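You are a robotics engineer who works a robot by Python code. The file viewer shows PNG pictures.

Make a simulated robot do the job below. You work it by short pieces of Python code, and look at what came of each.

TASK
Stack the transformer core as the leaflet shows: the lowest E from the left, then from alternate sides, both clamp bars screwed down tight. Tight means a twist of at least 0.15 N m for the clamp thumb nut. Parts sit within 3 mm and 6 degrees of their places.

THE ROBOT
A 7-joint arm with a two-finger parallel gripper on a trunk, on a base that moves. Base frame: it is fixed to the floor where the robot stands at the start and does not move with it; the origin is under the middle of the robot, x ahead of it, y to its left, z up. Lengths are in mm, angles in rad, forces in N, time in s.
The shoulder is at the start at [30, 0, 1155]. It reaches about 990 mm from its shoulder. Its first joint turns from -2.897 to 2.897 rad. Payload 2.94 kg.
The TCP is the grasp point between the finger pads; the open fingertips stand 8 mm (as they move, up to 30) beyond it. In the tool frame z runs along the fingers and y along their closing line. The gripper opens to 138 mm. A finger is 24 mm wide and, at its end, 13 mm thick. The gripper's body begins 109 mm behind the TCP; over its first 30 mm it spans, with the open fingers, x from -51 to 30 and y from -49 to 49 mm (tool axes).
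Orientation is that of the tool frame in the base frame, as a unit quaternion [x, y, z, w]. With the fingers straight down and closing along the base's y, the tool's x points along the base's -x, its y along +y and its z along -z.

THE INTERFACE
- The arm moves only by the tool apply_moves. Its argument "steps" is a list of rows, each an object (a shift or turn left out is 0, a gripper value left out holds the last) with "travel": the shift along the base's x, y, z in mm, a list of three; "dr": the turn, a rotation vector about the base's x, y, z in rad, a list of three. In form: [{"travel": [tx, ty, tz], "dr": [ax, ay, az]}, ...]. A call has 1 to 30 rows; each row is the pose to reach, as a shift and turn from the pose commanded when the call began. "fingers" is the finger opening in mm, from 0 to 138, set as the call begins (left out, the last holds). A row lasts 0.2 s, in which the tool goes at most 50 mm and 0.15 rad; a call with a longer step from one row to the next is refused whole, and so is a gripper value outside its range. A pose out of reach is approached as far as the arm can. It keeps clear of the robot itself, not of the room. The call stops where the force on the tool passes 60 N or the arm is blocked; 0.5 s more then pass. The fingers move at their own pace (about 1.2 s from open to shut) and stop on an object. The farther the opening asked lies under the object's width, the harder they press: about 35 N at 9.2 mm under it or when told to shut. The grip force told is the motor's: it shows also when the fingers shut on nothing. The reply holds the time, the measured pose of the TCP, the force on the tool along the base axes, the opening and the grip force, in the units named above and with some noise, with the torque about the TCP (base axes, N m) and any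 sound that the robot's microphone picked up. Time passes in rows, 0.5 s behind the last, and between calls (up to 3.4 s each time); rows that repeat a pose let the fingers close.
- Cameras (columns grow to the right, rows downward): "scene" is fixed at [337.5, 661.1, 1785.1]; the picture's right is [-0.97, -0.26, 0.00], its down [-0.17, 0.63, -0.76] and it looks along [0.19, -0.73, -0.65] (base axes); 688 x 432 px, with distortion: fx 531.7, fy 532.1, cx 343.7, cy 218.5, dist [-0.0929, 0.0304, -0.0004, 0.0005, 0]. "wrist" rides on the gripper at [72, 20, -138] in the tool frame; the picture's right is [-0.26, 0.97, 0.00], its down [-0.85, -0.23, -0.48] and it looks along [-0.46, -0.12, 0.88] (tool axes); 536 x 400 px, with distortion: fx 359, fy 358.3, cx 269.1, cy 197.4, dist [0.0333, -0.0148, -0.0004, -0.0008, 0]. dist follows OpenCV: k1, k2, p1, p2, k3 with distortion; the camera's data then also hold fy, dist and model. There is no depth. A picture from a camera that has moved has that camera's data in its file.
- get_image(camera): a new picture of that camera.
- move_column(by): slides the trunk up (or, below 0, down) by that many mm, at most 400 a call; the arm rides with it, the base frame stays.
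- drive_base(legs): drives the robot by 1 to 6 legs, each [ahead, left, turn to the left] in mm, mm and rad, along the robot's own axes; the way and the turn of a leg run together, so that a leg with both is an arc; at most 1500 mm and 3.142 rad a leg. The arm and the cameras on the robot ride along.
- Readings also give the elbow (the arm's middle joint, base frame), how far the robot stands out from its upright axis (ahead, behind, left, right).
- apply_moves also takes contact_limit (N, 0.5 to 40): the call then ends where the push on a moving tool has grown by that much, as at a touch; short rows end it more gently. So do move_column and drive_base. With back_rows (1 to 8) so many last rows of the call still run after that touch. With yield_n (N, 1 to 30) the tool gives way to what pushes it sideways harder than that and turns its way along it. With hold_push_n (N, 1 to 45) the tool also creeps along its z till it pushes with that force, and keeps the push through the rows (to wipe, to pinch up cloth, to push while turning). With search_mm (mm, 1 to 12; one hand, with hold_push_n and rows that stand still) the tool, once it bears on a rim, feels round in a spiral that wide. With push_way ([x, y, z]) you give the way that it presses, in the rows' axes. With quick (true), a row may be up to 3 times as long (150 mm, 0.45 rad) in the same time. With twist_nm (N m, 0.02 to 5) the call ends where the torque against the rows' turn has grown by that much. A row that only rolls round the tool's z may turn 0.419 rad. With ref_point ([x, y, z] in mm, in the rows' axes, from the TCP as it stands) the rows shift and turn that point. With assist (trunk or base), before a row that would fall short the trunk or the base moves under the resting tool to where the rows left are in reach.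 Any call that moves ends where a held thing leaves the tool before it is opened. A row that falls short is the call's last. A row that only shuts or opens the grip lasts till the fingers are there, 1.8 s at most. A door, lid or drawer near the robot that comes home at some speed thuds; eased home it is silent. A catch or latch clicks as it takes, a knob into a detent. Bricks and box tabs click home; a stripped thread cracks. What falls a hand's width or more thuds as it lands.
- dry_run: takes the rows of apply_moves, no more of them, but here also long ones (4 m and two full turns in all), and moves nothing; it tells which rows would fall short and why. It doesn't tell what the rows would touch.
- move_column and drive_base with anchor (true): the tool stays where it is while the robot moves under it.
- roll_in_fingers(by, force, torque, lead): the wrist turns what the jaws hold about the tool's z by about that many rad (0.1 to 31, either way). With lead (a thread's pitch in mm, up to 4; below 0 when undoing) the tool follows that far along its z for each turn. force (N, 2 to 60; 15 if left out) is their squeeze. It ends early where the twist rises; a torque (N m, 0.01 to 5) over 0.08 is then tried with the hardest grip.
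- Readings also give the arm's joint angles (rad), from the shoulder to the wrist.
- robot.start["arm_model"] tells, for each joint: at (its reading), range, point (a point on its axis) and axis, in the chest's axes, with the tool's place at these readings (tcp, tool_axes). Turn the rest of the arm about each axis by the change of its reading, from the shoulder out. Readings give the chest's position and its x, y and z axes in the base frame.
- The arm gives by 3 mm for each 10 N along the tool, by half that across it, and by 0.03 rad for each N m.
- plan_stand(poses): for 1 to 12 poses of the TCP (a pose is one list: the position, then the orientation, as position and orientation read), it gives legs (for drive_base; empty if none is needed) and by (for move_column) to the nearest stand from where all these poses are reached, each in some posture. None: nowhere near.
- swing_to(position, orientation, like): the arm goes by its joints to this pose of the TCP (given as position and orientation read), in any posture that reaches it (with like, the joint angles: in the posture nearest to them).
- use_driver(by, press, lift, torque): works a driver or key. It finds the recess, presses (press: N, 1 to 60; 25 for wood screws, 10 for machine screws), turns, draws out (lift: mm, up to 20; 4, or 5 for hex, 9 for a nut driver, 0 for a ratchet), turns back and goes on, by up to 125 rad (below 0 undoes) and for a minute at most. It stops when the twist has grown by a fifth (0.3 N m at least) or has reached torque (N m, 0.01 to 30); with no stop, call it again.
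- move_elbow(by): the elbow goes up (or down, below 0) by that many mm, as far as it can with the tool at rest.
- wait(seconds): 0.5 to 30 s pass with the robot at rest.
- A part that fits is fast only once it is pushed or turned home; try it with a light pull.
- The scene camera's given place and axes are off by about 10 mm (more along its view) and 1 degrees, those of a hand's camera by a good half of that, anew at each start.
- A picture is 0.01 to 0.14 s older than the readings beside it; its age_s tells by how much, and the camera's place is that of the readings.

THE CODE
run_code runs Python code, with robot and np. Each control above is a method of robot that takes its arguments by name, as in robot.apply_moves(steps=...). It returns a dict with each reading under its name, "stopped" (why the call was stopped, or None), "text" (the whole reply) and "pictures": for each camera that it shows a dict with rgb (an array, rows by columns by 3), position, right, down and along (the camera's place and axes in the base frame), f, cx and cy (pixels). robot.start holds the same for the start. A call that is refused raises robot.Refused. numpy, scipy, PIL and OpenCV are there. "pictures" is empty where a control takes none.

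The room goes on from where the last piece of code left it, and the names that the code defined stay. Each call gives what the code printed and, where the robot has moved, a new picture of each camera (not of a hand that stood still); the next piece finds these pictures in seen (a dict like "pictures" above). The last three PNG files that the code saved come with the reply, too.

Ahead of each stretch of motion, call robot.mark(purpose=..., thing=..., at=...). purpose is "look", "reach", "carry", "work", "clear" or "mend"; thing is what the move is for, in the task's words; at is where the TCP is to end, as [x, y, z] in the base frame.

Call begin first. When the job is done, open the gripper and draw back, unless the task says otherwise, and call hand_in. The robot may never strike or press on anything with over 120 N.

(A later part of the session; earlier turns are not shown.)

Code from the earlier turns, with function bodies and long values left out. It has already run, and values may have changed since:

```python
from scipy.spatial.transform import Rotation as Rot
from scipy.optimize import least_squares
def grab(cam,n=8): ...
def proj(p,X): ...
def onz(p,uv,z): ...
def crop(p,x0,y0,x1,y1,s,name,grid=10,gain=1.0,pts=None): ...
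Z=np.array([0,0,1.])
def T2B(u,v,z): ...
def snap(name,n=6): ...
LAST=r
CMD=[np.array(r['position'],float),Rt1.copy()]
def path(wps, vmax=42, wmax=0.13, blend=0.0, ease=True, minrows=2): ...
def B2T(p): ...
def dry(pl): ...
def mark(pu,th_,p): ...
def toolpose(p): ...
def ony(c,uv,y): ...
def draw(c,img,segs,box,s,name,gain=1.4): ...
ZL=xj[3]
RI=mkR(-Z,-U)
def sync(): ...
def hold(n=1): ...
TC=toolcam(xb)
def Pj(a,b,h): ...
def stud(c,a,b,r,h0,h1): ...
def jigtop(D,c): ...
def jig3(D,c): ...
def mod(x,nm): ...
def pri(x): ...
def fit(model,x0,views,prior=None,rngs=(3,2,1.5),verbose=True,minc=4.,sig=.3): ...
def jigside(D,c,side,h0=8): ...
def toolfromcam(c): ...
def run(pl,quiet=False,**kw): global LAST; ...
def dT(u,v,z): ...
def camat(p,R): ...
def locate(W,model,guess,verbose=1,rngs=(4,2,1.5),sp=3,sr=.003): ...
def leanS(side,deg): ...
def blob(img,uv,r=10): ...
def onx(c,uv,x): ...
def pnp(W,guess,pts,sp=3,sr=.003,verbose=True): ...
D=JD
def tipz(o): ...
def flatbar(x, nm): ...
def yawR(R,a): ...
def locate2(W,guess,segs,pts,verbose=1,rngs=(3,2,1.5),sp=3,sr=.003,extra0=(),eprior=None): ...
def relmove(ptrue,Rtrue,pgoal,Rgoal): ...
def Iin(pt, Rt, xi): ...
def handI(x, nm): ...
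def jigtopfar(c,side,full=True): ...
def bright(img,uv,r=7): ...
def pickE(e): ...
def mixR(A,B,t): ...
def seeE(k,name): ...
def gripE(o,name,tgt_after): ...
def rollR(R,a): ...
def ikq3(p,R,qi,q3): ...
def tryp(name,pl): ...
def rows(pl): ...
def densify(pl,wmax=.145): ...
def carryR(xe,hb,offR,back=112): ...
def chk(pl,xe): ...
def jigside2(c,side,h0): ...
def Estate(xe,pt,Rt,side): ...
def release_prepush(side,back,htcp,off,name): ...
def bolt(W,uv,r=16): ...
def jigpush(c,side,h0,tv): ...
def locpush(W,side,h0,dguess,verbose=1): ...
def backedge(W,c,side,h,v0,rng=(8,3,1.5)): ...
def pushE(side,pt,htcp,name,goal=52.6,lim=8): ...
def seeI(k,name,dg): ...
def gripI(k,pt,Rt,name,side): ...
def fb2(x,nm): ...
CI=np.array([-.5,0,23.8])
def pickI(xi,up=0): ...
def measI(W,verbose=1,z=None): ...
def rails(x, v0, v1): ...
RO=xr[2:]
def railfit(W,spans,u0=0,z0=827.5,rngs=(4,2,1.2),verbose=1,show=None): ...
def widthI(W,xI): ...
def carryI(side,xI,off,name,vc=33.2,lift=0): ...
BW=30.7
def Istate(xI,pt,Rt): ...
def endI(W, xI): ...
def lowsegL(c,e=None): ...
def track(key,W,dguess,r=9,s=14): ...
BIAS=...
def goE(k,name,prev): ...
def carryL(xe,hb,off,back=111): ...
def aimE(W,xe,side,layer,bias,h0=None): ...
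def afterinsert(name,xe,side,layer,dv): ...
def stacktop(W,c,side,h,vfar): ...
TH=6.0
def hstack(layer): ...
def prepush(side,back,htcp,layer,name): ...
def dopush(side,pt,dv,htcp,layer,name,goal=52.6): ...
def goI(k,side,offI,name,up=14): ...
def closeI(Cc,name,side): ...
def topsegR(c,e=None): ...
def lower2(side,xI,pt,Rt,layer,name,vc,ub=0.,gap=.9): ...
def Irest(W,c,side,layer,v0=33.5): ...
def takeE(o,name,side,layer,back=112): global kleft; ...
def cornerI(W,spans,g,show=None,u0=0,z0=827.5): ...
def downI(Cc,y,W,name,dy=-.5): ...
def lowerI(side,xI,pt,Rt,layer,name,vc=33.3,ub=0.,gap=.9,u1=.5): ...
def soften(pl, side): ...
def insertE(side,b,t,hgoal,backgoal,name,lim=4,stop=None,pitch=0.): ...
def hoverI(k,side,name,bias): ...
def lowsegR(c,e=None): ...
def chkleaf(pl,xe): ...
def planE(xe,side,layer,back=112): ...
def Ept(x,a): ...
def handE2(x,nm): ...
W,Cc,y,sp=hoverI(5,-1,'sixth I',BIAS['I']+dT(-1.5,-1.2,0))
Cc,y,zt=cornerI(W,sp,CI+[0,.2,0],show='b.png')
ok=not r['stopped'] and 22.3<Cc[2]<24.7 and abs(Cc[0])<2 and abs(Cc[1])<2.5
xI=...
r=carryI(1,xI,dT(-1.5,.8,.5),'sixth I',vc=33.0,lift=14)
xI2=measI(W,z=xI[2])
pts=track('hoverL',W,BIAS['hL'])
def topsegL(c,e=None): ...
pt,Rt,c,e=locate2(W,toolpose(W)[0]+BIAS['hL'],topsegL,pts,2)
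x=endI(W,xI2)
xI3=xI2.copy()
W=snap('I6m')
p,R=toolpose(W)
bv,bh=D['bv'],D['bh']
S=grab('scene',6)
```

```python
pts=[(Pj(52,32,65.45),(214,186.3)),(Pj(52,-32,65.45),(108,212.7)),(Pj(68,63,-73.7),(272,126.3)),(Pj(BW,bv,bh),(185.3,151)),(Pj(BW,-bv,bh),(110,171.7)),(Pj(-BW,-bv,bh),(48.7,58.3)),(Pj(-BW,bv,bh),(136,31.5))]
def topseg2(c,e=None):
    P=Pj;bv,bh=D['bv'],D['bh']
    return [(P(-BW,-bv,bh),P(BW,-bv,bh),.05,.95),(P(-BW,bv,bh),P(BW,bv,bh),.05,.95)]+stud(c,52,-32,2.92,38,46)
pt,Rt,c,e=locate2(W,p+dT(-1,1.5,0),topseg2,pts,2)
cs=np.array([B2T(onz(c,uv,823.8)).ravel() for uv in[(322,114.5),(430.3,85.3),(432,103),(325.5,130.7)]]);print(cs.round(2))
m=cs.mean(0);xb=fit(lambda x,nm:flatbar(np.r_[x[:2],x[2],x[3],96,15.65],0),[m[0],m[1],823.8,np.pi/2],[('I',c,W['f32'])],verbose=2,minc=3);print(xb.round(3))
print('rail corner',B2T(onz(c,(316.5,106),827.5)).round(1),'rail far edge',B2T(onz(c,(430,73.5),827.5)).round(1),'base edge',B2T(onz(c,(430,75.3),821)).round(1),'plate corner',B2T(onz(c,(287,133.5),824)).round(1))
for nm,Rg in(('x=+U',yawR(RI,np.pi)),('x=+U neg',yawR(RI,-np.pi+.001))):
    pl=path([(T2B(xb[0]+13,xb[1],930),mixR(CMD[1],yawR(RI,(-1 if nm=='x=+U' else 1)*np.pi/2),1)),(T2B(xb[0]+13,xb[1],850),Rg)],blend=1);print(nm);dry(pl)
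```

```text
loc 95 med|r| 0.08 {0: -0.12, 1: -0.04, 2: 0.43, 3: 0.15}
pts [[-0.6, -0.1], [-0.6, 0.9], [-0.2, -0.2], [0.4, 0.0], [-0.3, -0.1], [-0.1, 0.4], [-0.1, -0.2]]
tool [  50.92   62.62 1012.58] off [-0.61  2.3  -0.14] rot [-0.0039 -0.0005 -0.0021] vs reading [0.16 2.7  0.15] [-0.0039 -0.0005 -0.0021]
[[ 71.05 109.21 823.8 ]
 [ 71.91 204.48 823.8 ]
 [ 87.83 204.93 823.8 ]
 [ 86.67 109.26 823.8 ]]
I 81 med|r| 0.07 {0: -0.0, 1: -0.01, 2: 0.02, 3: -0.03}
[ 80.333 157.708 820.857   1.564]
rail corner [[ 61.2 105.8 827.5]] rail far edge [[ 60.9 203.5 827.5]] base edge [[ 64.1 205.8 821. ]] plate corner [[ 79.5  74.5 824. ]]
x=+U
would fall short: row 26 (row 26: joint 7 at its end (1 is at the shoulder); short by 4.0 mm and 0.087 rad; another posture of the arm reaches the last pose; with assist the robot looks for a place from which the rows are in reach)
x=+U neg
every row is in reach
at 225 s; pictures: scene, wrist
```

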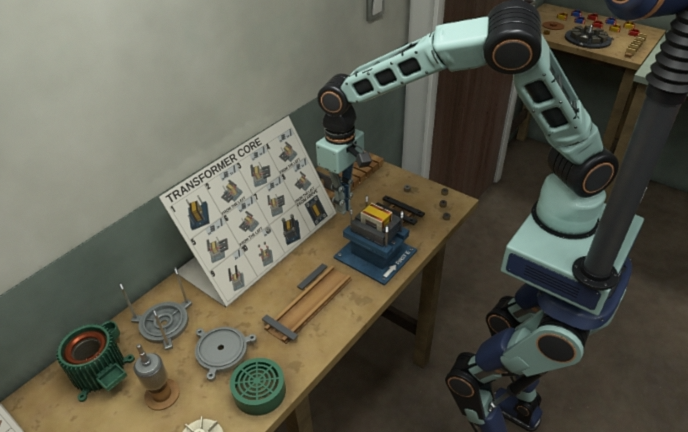

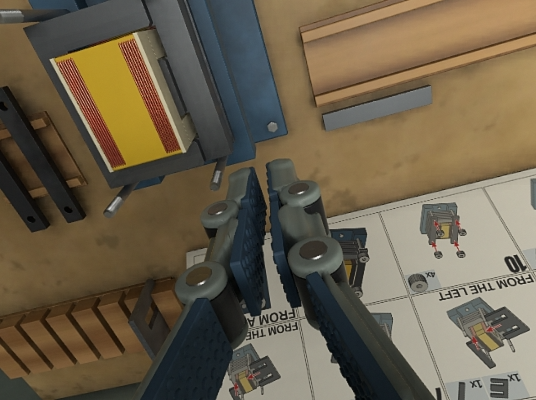

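```python
sync();xb=np.array([79.4,157.0,823.8,1.564])
Rg=yawR(RI,xb[3]-np.pi/2);off=dT(-.3,1.5,0)
tgt=T2B(81,157,818+26.7+15)-off
pl=path([(T2B(62,115,1008),Rg),(T2B(78,151,950),Rg),(tgt+24*Z,Rg),(tgt,Rg)],blend=1);dry(pl)
mark('mend','sixth I',tgt);run(pl,fingers=104)
W=snap('I6n');p,R=toolpose(W);c=camat(p,R)
def barfit(W,g,zt=None,rngs=(6,3,1.5),show='a.png',L=96,Wd=15.65,box=(100,40,480,300)):
    p,R=toolpose(W);c=camat(p,R)
    m=lambda x,nm:flatbar(np.r_[x[:4],L,Wd],0)
    x=fit(m,g,[('I',c,W['f32'])],rngs=rngs,verbose=2,minc=3,prior=(lambda x:np.r_[(x[2]-zt)/.02]) if zt else None)
    o=R.T@(T2B(*x[:3])-p);print('bar',x.round(3),'in tool',o.round(2),'tool',B2T(p).round(2))
    if show: draw(c,W['rgb'],m(x,0),box,3,show)
    return x,o
x,o=barfit(W,[79.4,155.5,823.8,1.564])
```

```text
every row is in reach
t 226.6 stop None cmd [ 81.3 155.5 859.7] read-cmd [ 1.8 -1.7  1.9] F [ 0.5  0.4 -0.1] tq [0.03, 0.0, -0.06] open 103.8 0.1 q [-0.93, 0.96, -0.46, 1.42, 0.5, 0.88, 0.33]
I 139 med|r| 0.08 {0: -0.05, 1: 0.03, 2: -3.47, 3: 0.01}
bar [ 77.433 155.732 825.825   1.567] in tool [ 3.64  0.27 34.3 ] tool [ 81.12 155.29 860.12]
at 227 s; pictures: scene, wrist, a.png
```

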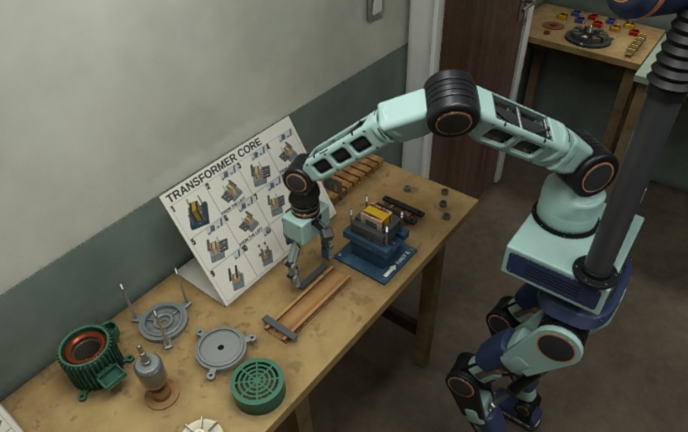

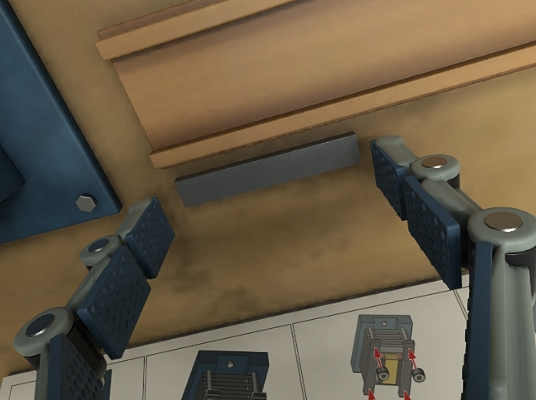

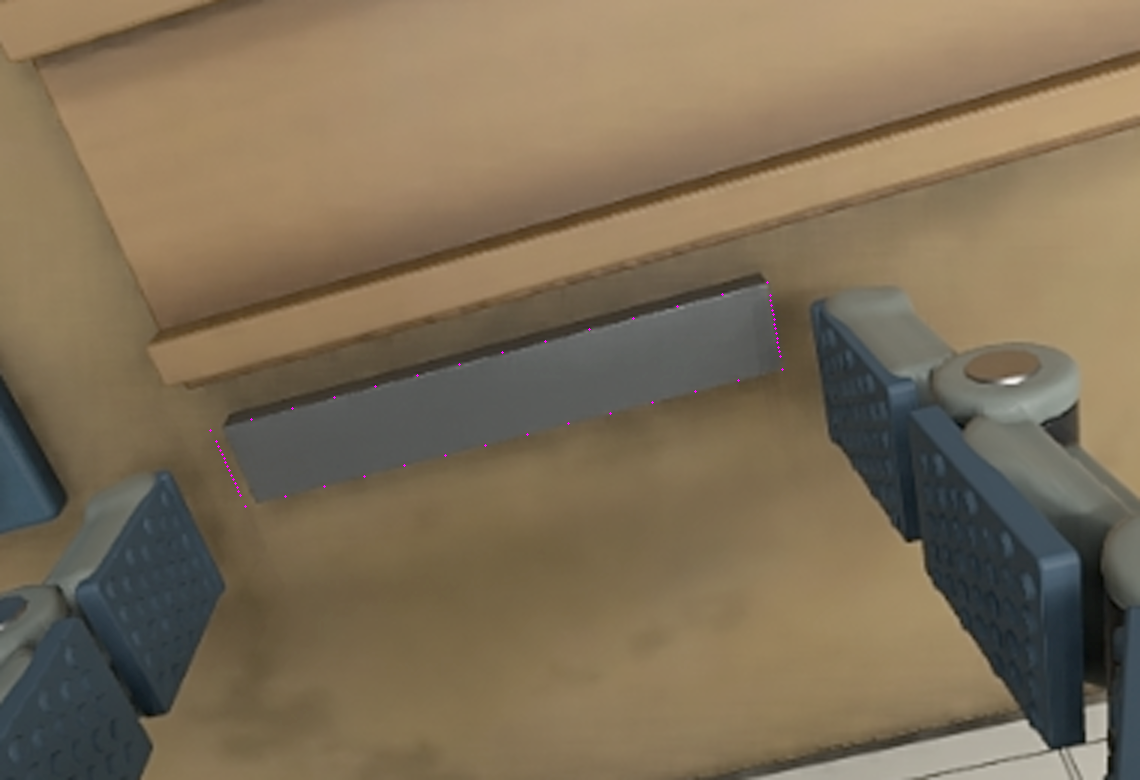

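```python
uvs=np.array([(174.6,181.7),(356.3,133.6),(360.3,163),(185,206.6)])
def cor(x): 
    s=flatbar(np.r_[x,96,15.65],0);return np.array([s[1][0],s[1][1],s[0][1],s[0][0]])
o_=least_squares(lambda x:(proj(c,cor(x))-uvs).ravel(),[79,156,823,1.567],x_scale='jac');print(o_.x,o_.fun.round(1))
x,o=barfit(W,o_.x,rngs=(2,1.5))
for nm,uv,yy in(('R pad tip +x',(370.5,141),52),('R pad tip -x',(373,176),52),('R pad top +x',(398,168),52),('R pad top -x',(403,220),52),('L pad tip +x',(155,197.5),-52),('L pad tip -x',(174.5,235),-52),('L pad top -x',(154,277.5),-52),('L pad top +x',(130,237),-52)):
    print(nm,np.round(ony(TC,uv,yy-.3),1))
crop(W,80,120,480,300,3,'b.png',gain=1.8)
```

```text
[ 79.09667728 156.59336728 821.96322647   1.56220344] [-0.4 -0.1 -0.3  0.6  0.3 -0.5  0.3 -0. ]
I 137 med|r| 0.07 {0: -0.01, 1: 0.02, 2: -1.56, 3: 0.02}
bar [ 77.257 155.633 826.251   1.567] in tool [ 3.82  0.18 33.88] tool [ 81.12 155.29 860.12]
R pad tip +x [[12.1 51.7 19.4]]
R pad tip -x [[-8.6 51.7 25.7]]
R pad top +x [[ 16.   51.7 -19. ]]
R pad top -x [[ -6.9  51.7 -17.5]]
L pad tip +x [[ 11.1 -52.3  21.1]]
L pad tip -x [[-12.4 -52.3  22.3]]
L pad top -x [[-10.  -52.3 -13. ]]
L pad top +x [[ 12.3 -52.3 -13.9]]
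at 227 s; pictures: a.png, b.png
```

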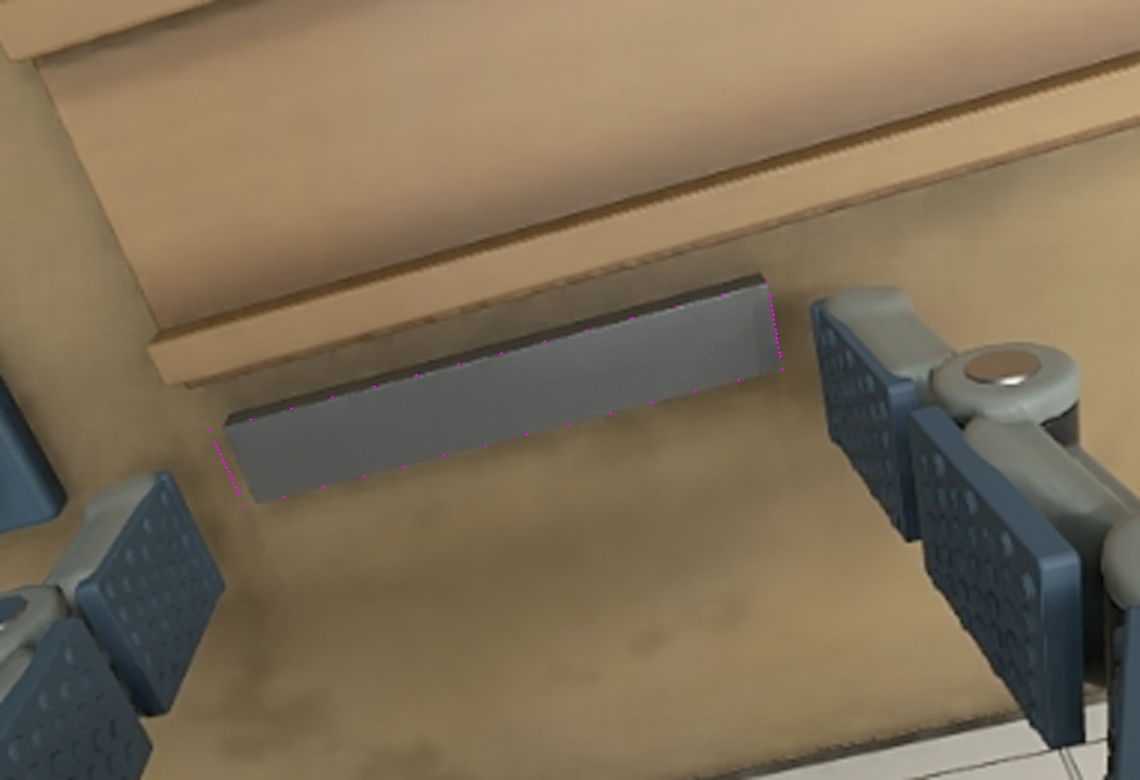

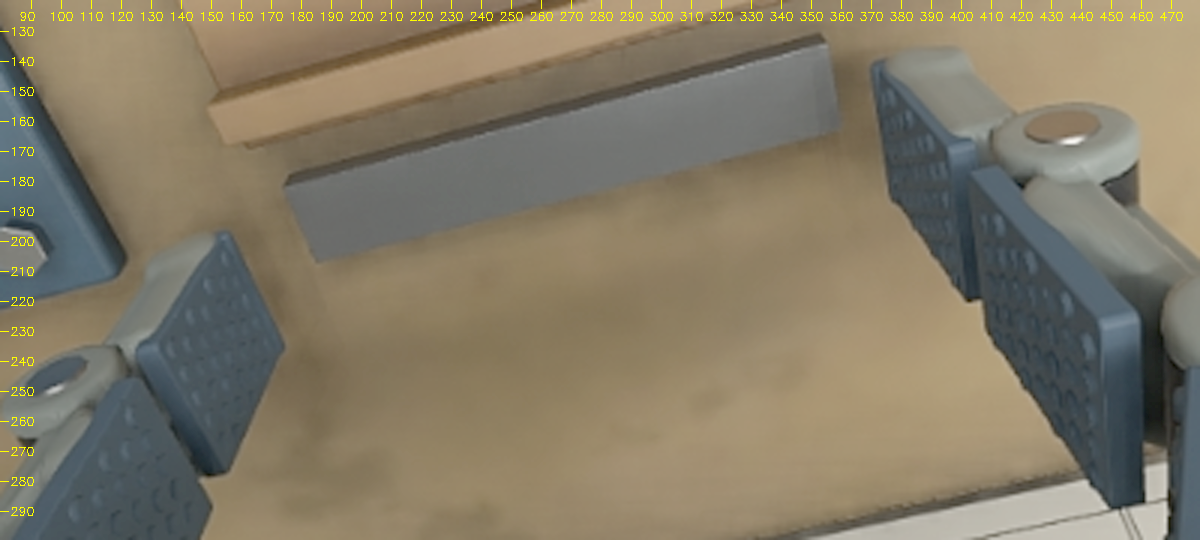

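```python
def barfit(W,g,rngs=(2,1.5),show='a.png',L=96,box=(100,40,480,300),verbose=2):
    p,R=toolpose(W);c=camat(p,R)
    m=lambda x,nm:flatbar(np.r_[x[:4],L,x[4]],0)
    x=fit(m,g,[('I',c,W['f32'])],rngs=rngs,verbose=verbose,minc=3)
    o=R.T@(T2B(*x[:3])-p);print('bar',x.round(3),'in tool',o.round(2),'tool',B2T(p).round(2))
    if show: draw(c,W['rgb'],m(x,0),box,3,show)
    return x,o
x,o=barfit(W,np.r_[o_.x,16])
xr,_,_,_=railfit(W,[(115,200)]);print('rails',xr.round(2))
assert abs(o[2]-38)<2
d=R@np.array([o[0]-1.5,o[1]+.3,0]);p0=CMD[0].copy();R0=CMD[1].copy()
zs=[4,9,13.5,16.5,18.5,20,21.5,23,24.5,26]
mark('mend','sixth I',p0+d-20*Z);r=run([(p0+d-z*Z,R0) for z in zs],contact_limit=3)
W=snap('I6o');p,R=toolpose(W);x,o=barfit(W,x,rngs=(4,2,1.5),show='b.png')
```

```text
I 138 med|r| 0.07 {0: 0.0, 1: -0.0, 2: -0.06, 3: 0.01}
bar [ 78.957 156.277 822.344   1.567  16.038] in tool [ 2.12  0.81 37.79] tool [ 81.12 155.29 860.12]
r 249 med|r| 0.1 
rails [1.3000e-01 0.0000e+00 8.2781e+02]
t 228.7 stop stopped in row 8: the force on the tool changed by as much as was asked; the commanded pose now lies on the row's line, as far along as the tool got cmd [ 81.3 156.9 840.2] read-cmd [ 1.1 -0.5  1.9] F [ 0.8 -0.1  0.5] tq [-0.04, 0.01, 0.03] open 103.8 0.2 q [-0.92, 0.99, -0.45, 1.41, 0.51, 0.85, 0.33]
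["stopped in row 8: the force on the tool changed by as much as was asked; the commanded pose now lies on the row's line, as far along as the tool got"]
I 151 med|r| 0.08 {0: -0.01, 1: 0.01, 2: -0.0, 3: -0.03}
bar [ 79.817 155.737 821.746   1.566  16.128] in tool [ 1.27 -1.02 18.89] tool [ 81.09 156.68 840.64]
at 229 s; pictures: scene, wrist, a.png, b.png
```

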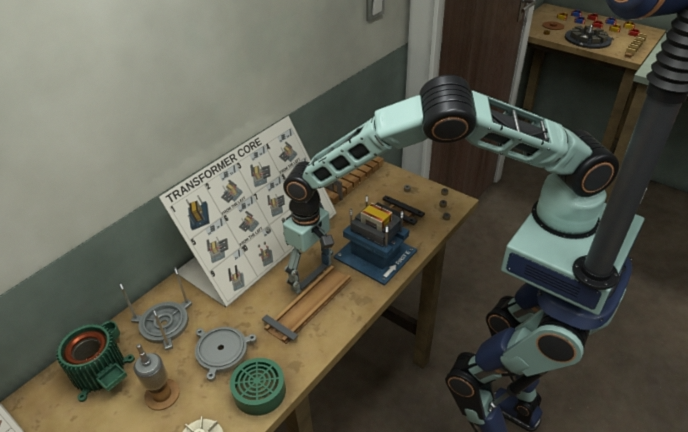

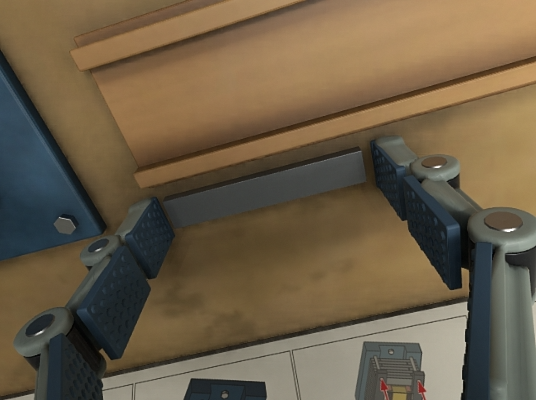

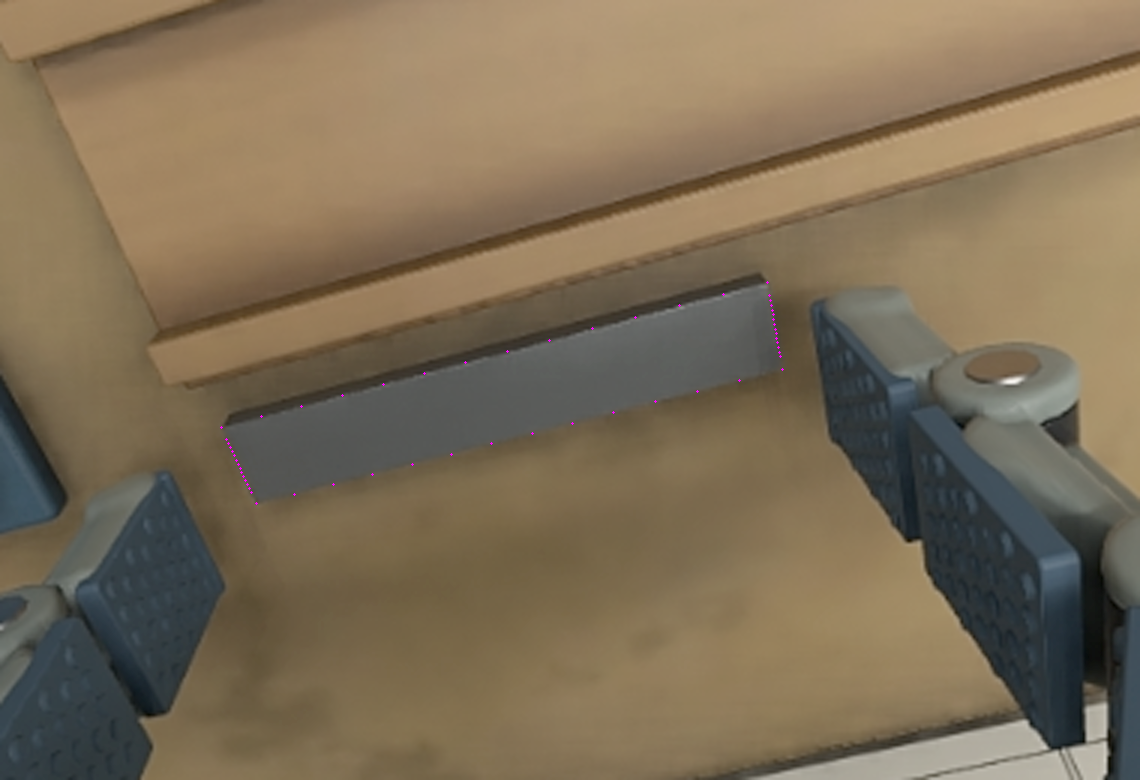

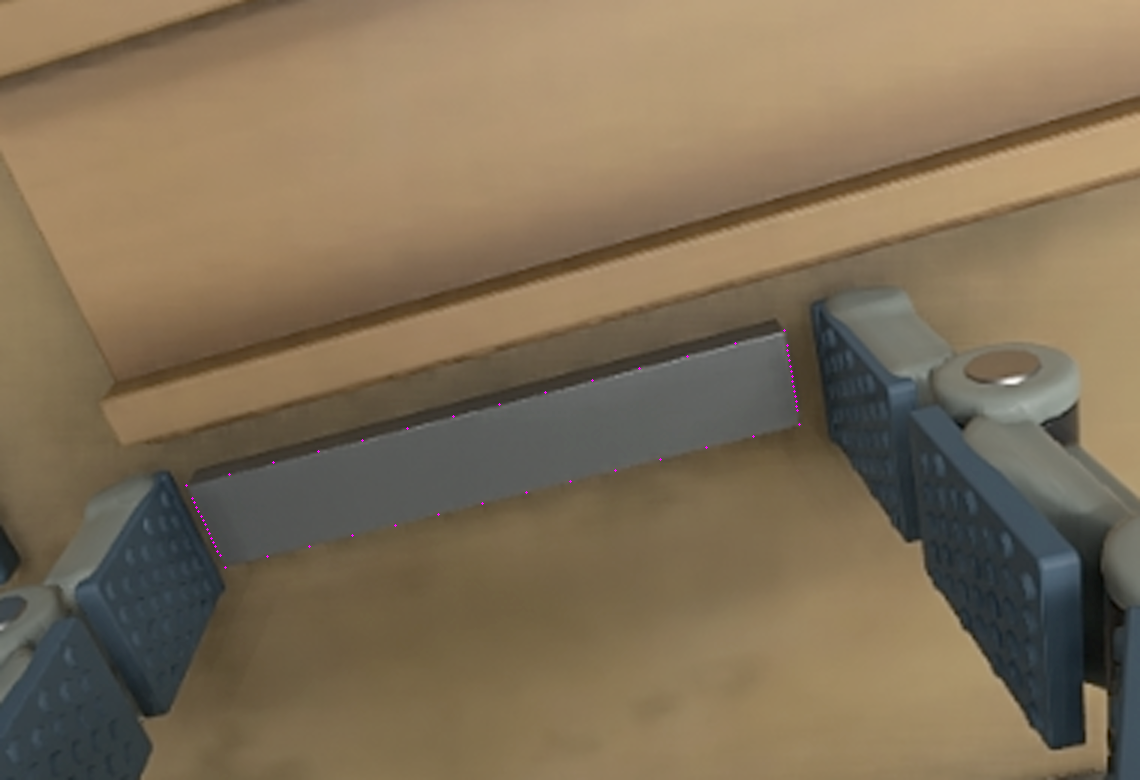

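```python
mark('mend','sixth I',CMD[0]+22*Z)
run([(CMD[0]+.6*Z,CMD[1])],fingers=86)
if 94<LAST['opening']<97:
    run([(CMD[0]+z*Z,CMD[1]) for z in(3,8,15,22)])
W=snap('I6p');p,R=toolpose(W)
def handI2(x,nm,L=96):
    # I gripped end to end: centre of top (x,y,z), yaw, roll about its long axis, width
    R=Rot.from_rotvec([0,x[4],x[3]]).as_matrix();P=lambda a,b:np.array(x[:3])+R@np.array([a,b,0]);w=x[5]/2;l=L/2
    return [(P(-w,-l),P(-w,l),.1,.9),(P(w,-l),P(w,l),.1,.9),(P(-w,-l),P(w,-l),.1,.9),(P(-w,l),P(w,l),.1,.9)]
xh=fit(handI2,[1.3,-.3,20,0,0,16],[('I',TC,W['f32'])],prior=lambda x:np.r_[x[4]/.03,(x[5]-16.05)/.1],rngs=(3,2,1.5),verbose=2,minc=3);print(xh.round(3))
draw(TC,W['rgb'],handI2(xh,0),(120,110,420,260),4,'a.png',gain=1.6)
```

```text
t 229.4 stop None cmd [ 81.3 156.9 840.8] read-cmd [0.5 0.  3.7] F [-0.7 -1.8  4.3] tq [-0.1, 0.04, -0.01] open 95.9 32.0 q [-0.93, 0.99, -0.45, 1.41, 0.5, 0.86, 0.34]
t 230.6 stop None cmd [ 81.3 156.9 862.8] read-cmd [-1.3 -1.5  1.3] F [-0.2  0.9 -0.3] tq [0.02, -0.05, -0.03] open 95.9 32.2 q [-0.93, 0.95, -0.46, 1.42, 0.49, 0.88, 0.34]
I 146 med|r| 0.09 {0: -0.01, 1: 0.04, 2: 0.03, 3: 0.02}
[ 1.3830e+00 -2.3200e-01  2.1502e+01 -0.0000e+00 -1.1000e-02  1.6071e+01]
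at 231 s; pictures: scene, wrist, a.png
```

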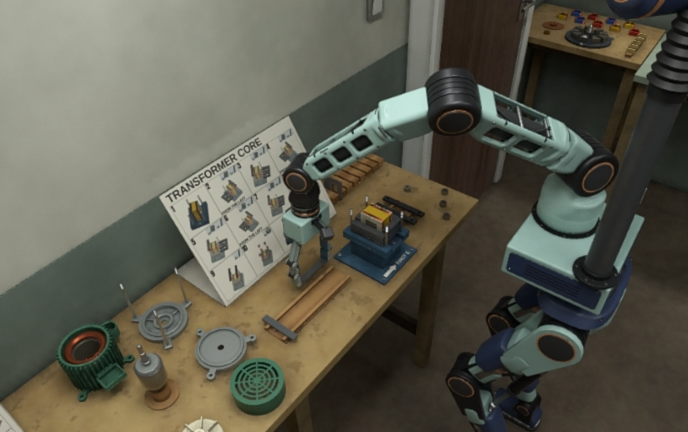

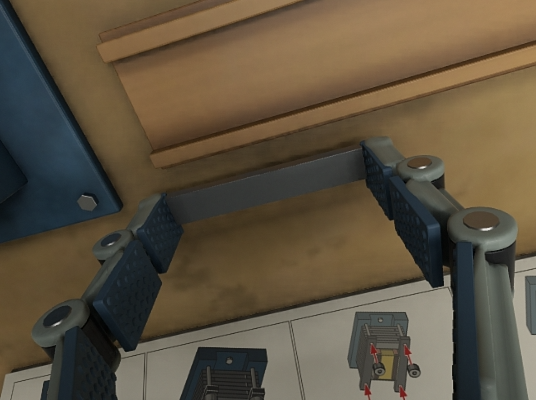

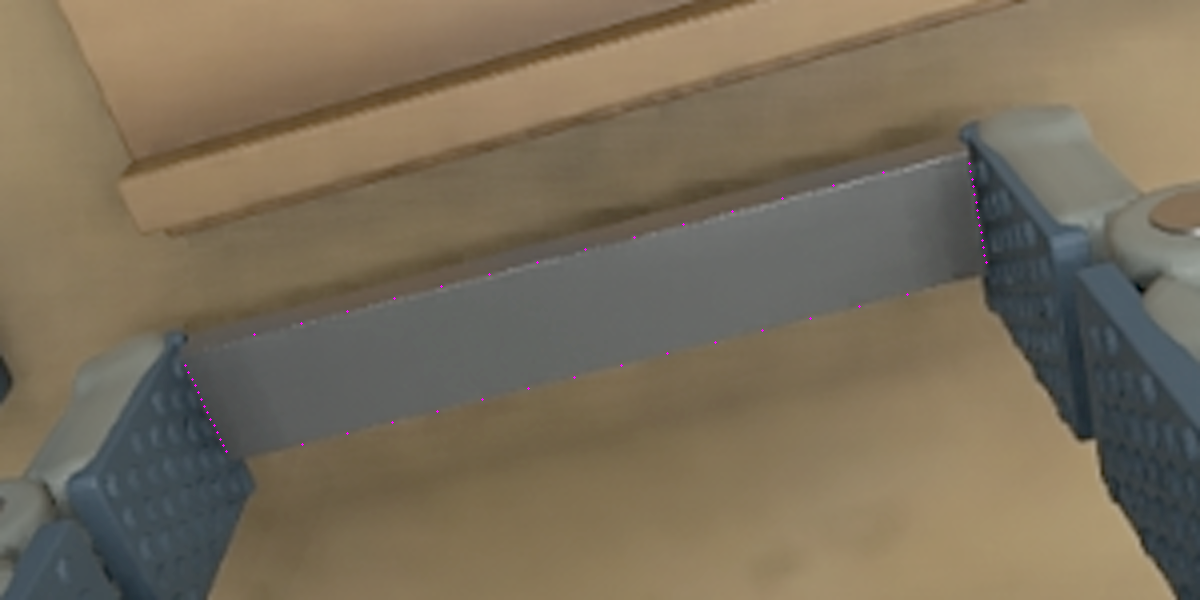

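```python
RL=leanS(1,0);R0=CMD[1].copy();t0=B2T(CMD[0])
tgt=T2B(30,170,862)
pl=path([(T2B(55,165,869),mixR(R0,RL,.5)),(tgt,RL)],blend=1);dry(pl)
mark('mend','sixth I',T2B(30,170,855));run(pl)
W=snap('I6q');p,R=toolpose(W);c=camat(p,R)
xh2=fit(handI2,xh,[('I',TC,W['f32'])],prior=lambda x:np.r_[x[4]/.03,(x[5]-16.05)/.1],rngs=(3,2,1.5),verbose=2,minc=3);print(xh2.round(3))
m=lambda x,nm:rails(np.r_[x,RO],188,240)+rails(np.r_[x,RO],115,140)
xr=fit(m,[0,0,827.5],[('r',c,W['f32'])],rngs=(5,2,1.2),prior=lambda x:np.r_[x[1]/.01]);print(xr.round(3),B2T(p).round(2))
draw(c,W['rgb'],m(xr,0)+[(p+R@a,p+R@b) for a,b,_,_ in handI2(xh2,0)],(100,0,480,300),3,'a.png',gain=1.4)
```

```text
every row is in reach
t 233.8 stop None cmd [ 30. 170. 862.] read-cmd [-0.4  0.3  0.8] F [ 0.4  0.3 -0.3] tq [-0.02, 0.0, 0.02] open 95.9 32.0 q [-1.22, 1.0, -0.76, 1.57, 0.82, 0.92, 1.75]
I 146 med|r| 0.12 {0: -0.02, 1: 0.02, 2: 0.09, 3: 0.03}
[ 1.2740e+00 -3.1900e-01  2.1593e+01 -1.0000e-03 -6.0000e-03  1.6058e+01]
r 244 med|r| 0.1 
[ -0.914   0.    828.922] [ 29.81 169.13 862.95]
at 234 s; pictures: scene, wrist, a.png
```

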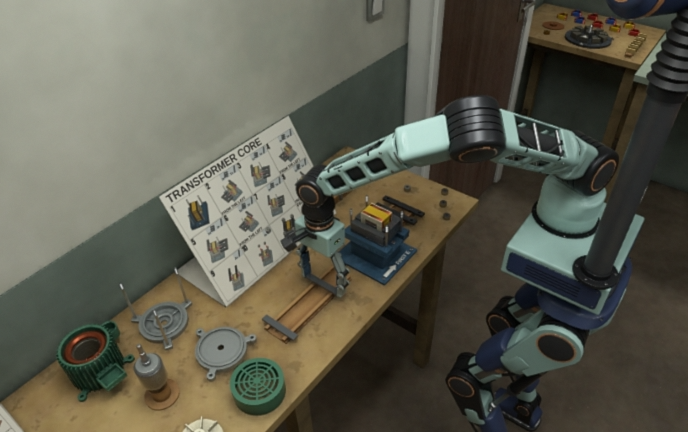

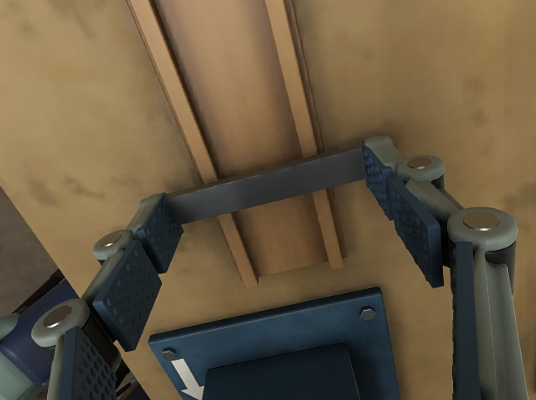

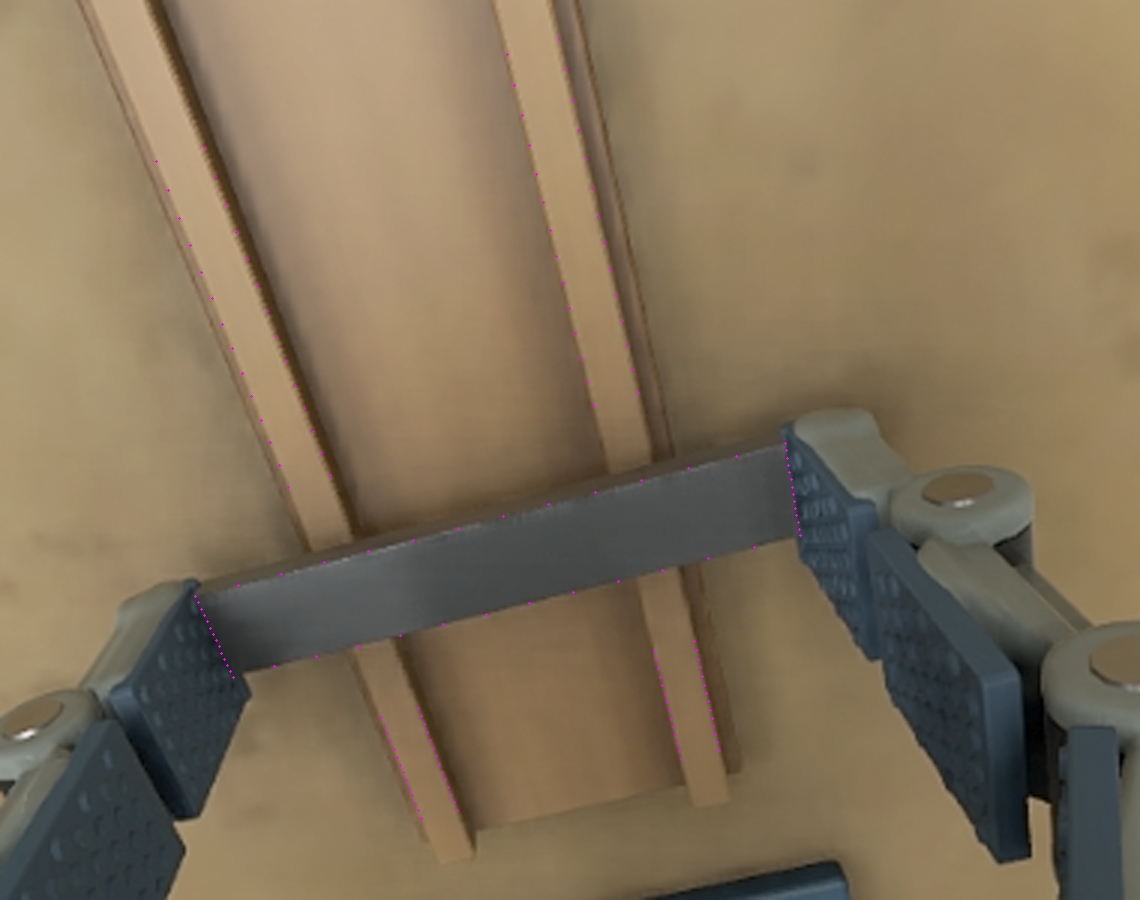

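```python
p0=CMD[0].copy();R0=CMD[1].copy()
r=run([(p0-z*Z,R0) for z in(2.5,4.5,5.6,6.4)],contact_limit=2.5)
p1=CMD[0].copy()
mark('mend','sixth I',p1+dT(0,15.3,-7))
run([(p1,R0),(p1+dT(0,6,-2.5),R0),(p1+dT(0,12.5,-5.8),R0),(p1+dT(0,15.3,-7),R0)],fingers=104)
W=snap('I6r');p,R=toolpose(W)
def measI2(W,g,show='a.png',rngs=(4,2,1.5),occl=False):
    def m(x,nm):
        s=handI2(x,nm)
        if occl: s=[s[0],s[1][:2]+(.12,.85),s[2][:2]+(.05,.55),s[3][:2]+(.05,.55)]
        return s
    x=fit(m,g,[('I',TC,W['f32'])],prior=lambda x:np.r_[x[4]/.02,(x[5]-16.05)/.1],rngs=rngs,verbose=2,minc=3);print(x.round(3))
    if show: draw(TC,W['rgb'],m(x,0),(120,130,420,300),4,show,gain=1.6)
    return x
xh=measI2(W,[-14,-.3,14.7,0,0,16.05],occl=True)
```

```text
t 234.9 stop None cmd [ 30.  170.  855.6] read-cmd [-0.5 -0.6  1.7] F [-0.2  0.4 -0.5] tq [-0.01, 0.04, -0.03] open 95.9 32.5 q [-1.22, 1.0, -0.75, 1.57, 0.82, 0.91, 1.75]
t 236.3 stop None cmd [ 30.  185.3 848.6] read-cmd [-0.8 -2.4  1.7] F [-0.4 -0.2 -0.5] tq [-0.01, 0.02, -0.04] open 103.9 0.1 q [-1.22, 1.03, -0.74, 1.52, 0.82, 0.92, 1.78]
I 131 med|r| 0.08 {0: 0.02, 1: 0.0, 2: 0.0, 3: -0.03}
[-1.2364e+01  5.0200e-01  1.4916e+01 -2.0000e-03 -6.0000e-03  1.6067e+01]
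at 236 s; pictures: scene, wrist, a.png
```

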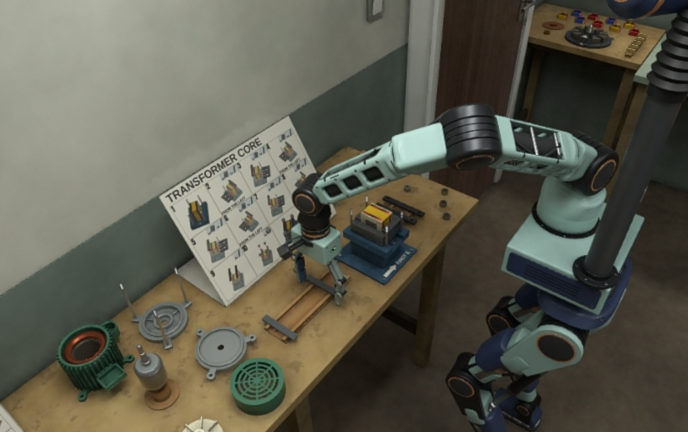

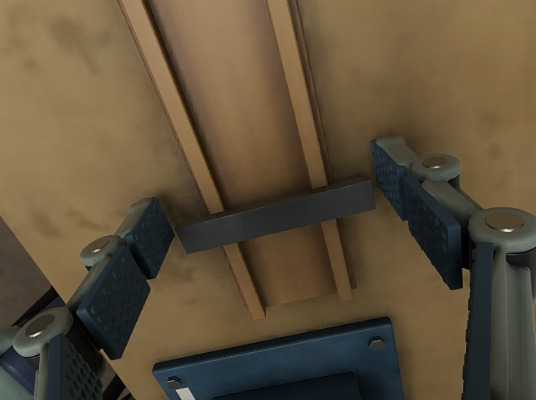

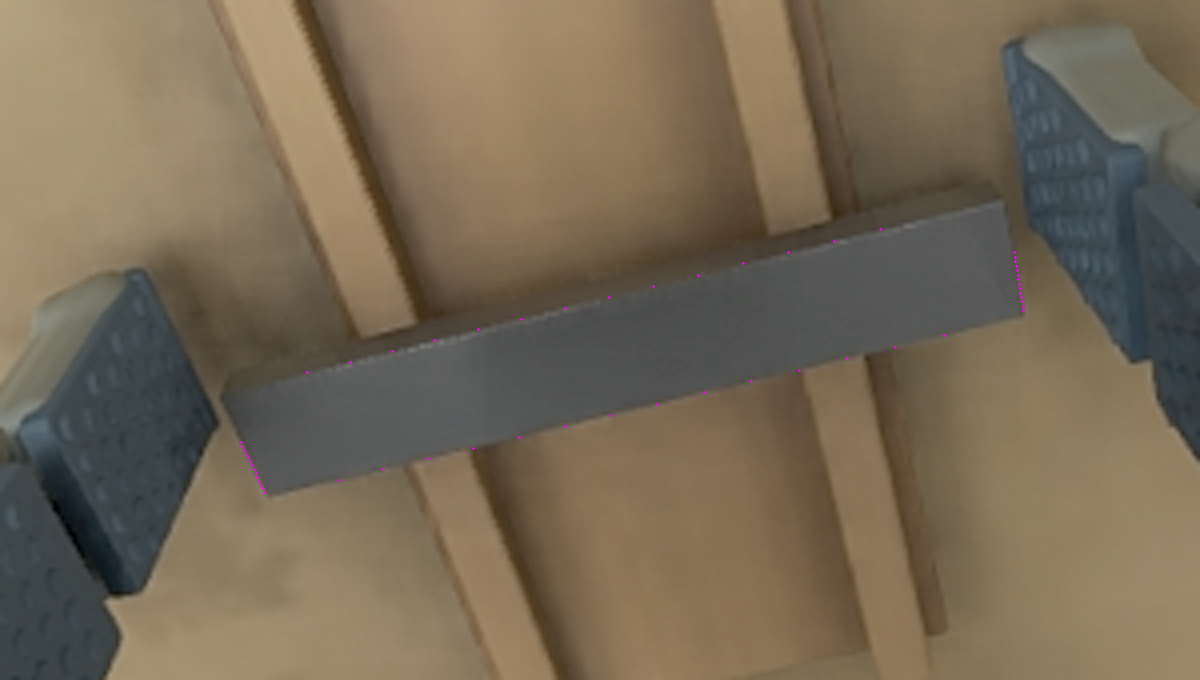

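```python
run([(CMD[0]+dT(.4,1.4,0),CMD[1])],quiet=True)
mark('carry','sixth I',T2B(0,49.3,ZL+30+21.5))
run(hold(1),fingers=86)
assert 94<LAST['opening']<97
run([(CMD[0]+z*Z,CMD[1]) for z in(4,11,19)])
W=snap('I6s');xh=measI2(W,[-13.8,-.3,14.9,0,0,16.05],occl=True)
```

```text
t 237.6 stop None cmd [ 30.4 186.7 848.6] read-cmd [-0.4 -0.9  1.7] F [ 0.3 -0.1  1.1] tq [0.02, 0.05, -0.03] open 95.8 30.7 q [-1.22, 1.03, -0.74, 1.51, 0.82, 0.92, 1.78]
['mean force: [0.03, 0.14, 0.24]']
t 238.6 stop None cmd [ 30.4 186.7 867.6] read-cmd [ 0.3 -2.   1.2] F [ 0.4 -0.5 -1.5] tq [0.01, 0.0, 0.03] open 95.8 30.2 q [-1.24, 1.01, -0.78, 1.52, 0.82, 0.96, 1.78]
I 129 med|r| 0.08 {0: -0.01, 1: 0.01, 2: -0.05, 3: 0.02}
[-1.4025e+01 -1.1000e-01  1.4978e+01  1.0000e-03 -7.0000e-03  1.6069e+01]
at 239 s; pictures: scene, wrist, a.png
```

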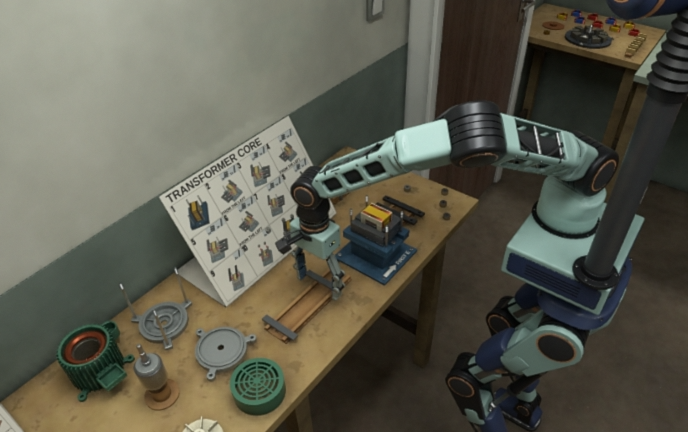

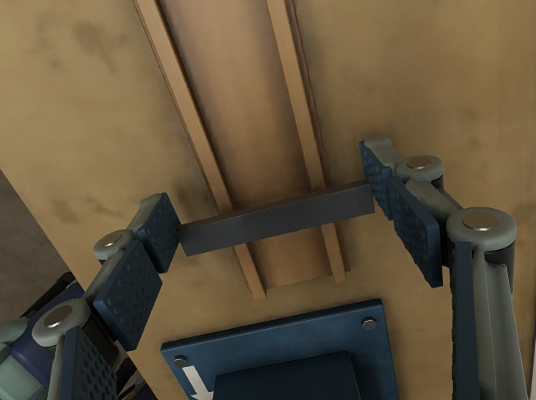

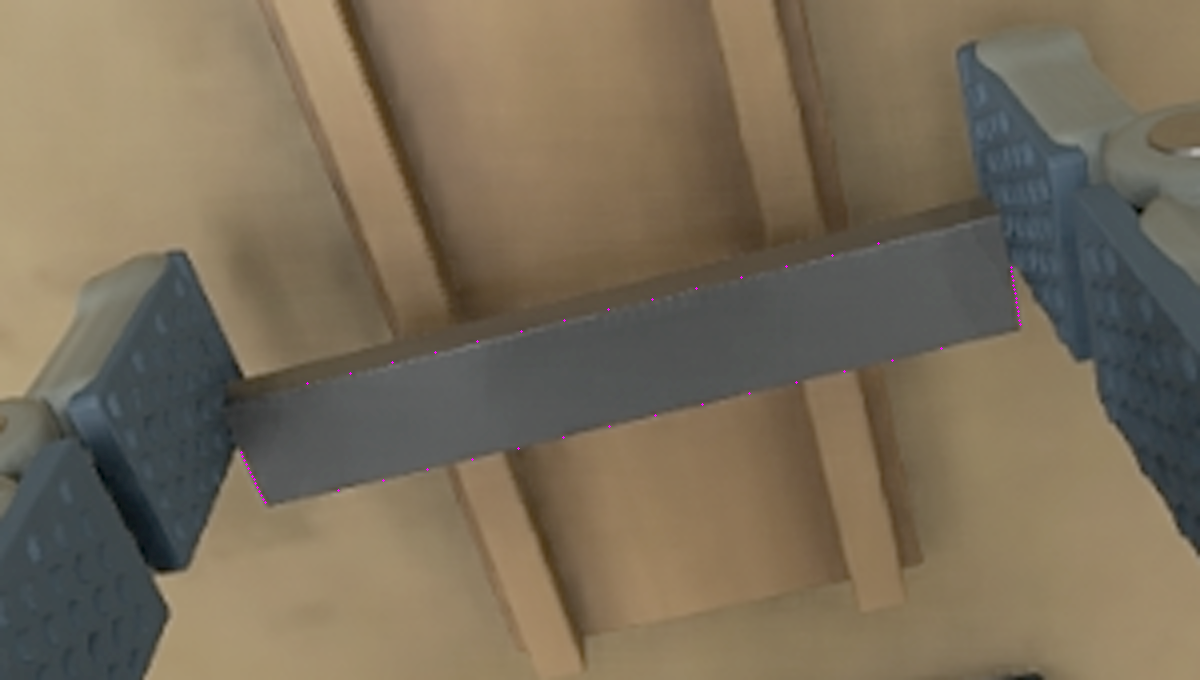

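```python
def Istate2(xh,pt,Rt,side):
    R=Rot.from_rotvec([0,xh[4],xh[3]]).as_matrix();f=lambda a,b:B2T(pt+Rt@(xh[:3]+R@np.array([a,b,TH])))-[0,0,ZL]
    m=f(0,0);e1,e2=f(0,-48),f(0,48)
    if e1[0]>e2[0]: e1,e2=e2,e1
    print('I bottom centre',m.round(2),'near end',e1.round(2),'far end',e2.round(2),'inner edge h',f(-8,0)[2].round(2),'outer',f(8,0)[2].round(2));return m,e1,e2
def carryI2(side,xh,layer,off,name,pre=()):
    Rg=leanS(side,0);h=hstack(layer)+1.5+xh[2]+TH;tgt=T2B(0,side*(55-xh[0]),ZL+h)-off
    pl=path(list(pre)+[(tgt+dT(0,side*12,0),Rg)],blend=1,vmax=34)
    pl=pl[:-1]+[(tgt+dT(0,side*d,0),Rg) for d in(12,6,2,0)];return pl
pl=carryI2(1,xh,6,dT(1.4,2.3,-.8),'sixth I',pre=[(T2B(22,160,918),RL),(T2B(4,110,952),RL)])
for p_,R_ in pl: print(B2T(p_).round(1))
mark('carry','sixth I',pl[-1][0]);run(pl)
W=snap('I6t');xh2=measI2(W,xh,occl=True,show=None,rngs=(2,1.5))
g=toolpose(W)[0]+BIAS['pL'];c=camat(g,toolpose(W)[1])
pp=[Pj(a,63,-73.7) for a in(-68,68)]+[Pj(a,b,65.45) for a in(-52,52) for b in(-32,32)]+[Pj(a,b,bh) for a in(-BW,BW) for b in(-bv,bv)]+[Pj(a,49.5,0) for a in(-65.7,65.7)]
crop(W,130,80,450,400,3,'a.png',pts=proj(c,pp),gain=1.6)
```

```text
[ 28.7 180.6 884.5]
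[ 23.9 165.8 910.8]
[ 15.8 143.6 934.2]
[  5.3 114.8 950.9]
[3.000e-01 9.090e+01 9.544e+02]
[ -1.4  78.7 954.9]
[ -1.4  72.7 954.9]
[ -1.4  68.7 954.9]
[ -1.4  66.7 954.9]
t 240.7 stop None cmd [ -1.4  66.7 954.9] read-cmd [0.1 0.4 1.4] F [ 0.5 -0.7 -0.5] tq [0.02, -0.05, 0.02] open 95.8 29.1 q [-1.31, 0.68, -0.93, 1.9, 0.69, 0.92, 1.62]
I 123 med|r| 0.11 {0: 0.01, 1: -0.01, 2: 0.01, 3: 0.03}
[-1.3528e+01  2.4000e-01  1.4270e+01  1.0000e-03  9.0000e-03  1.6025e+01]
at 241 s; pictures: scene, wrist, a.png
```

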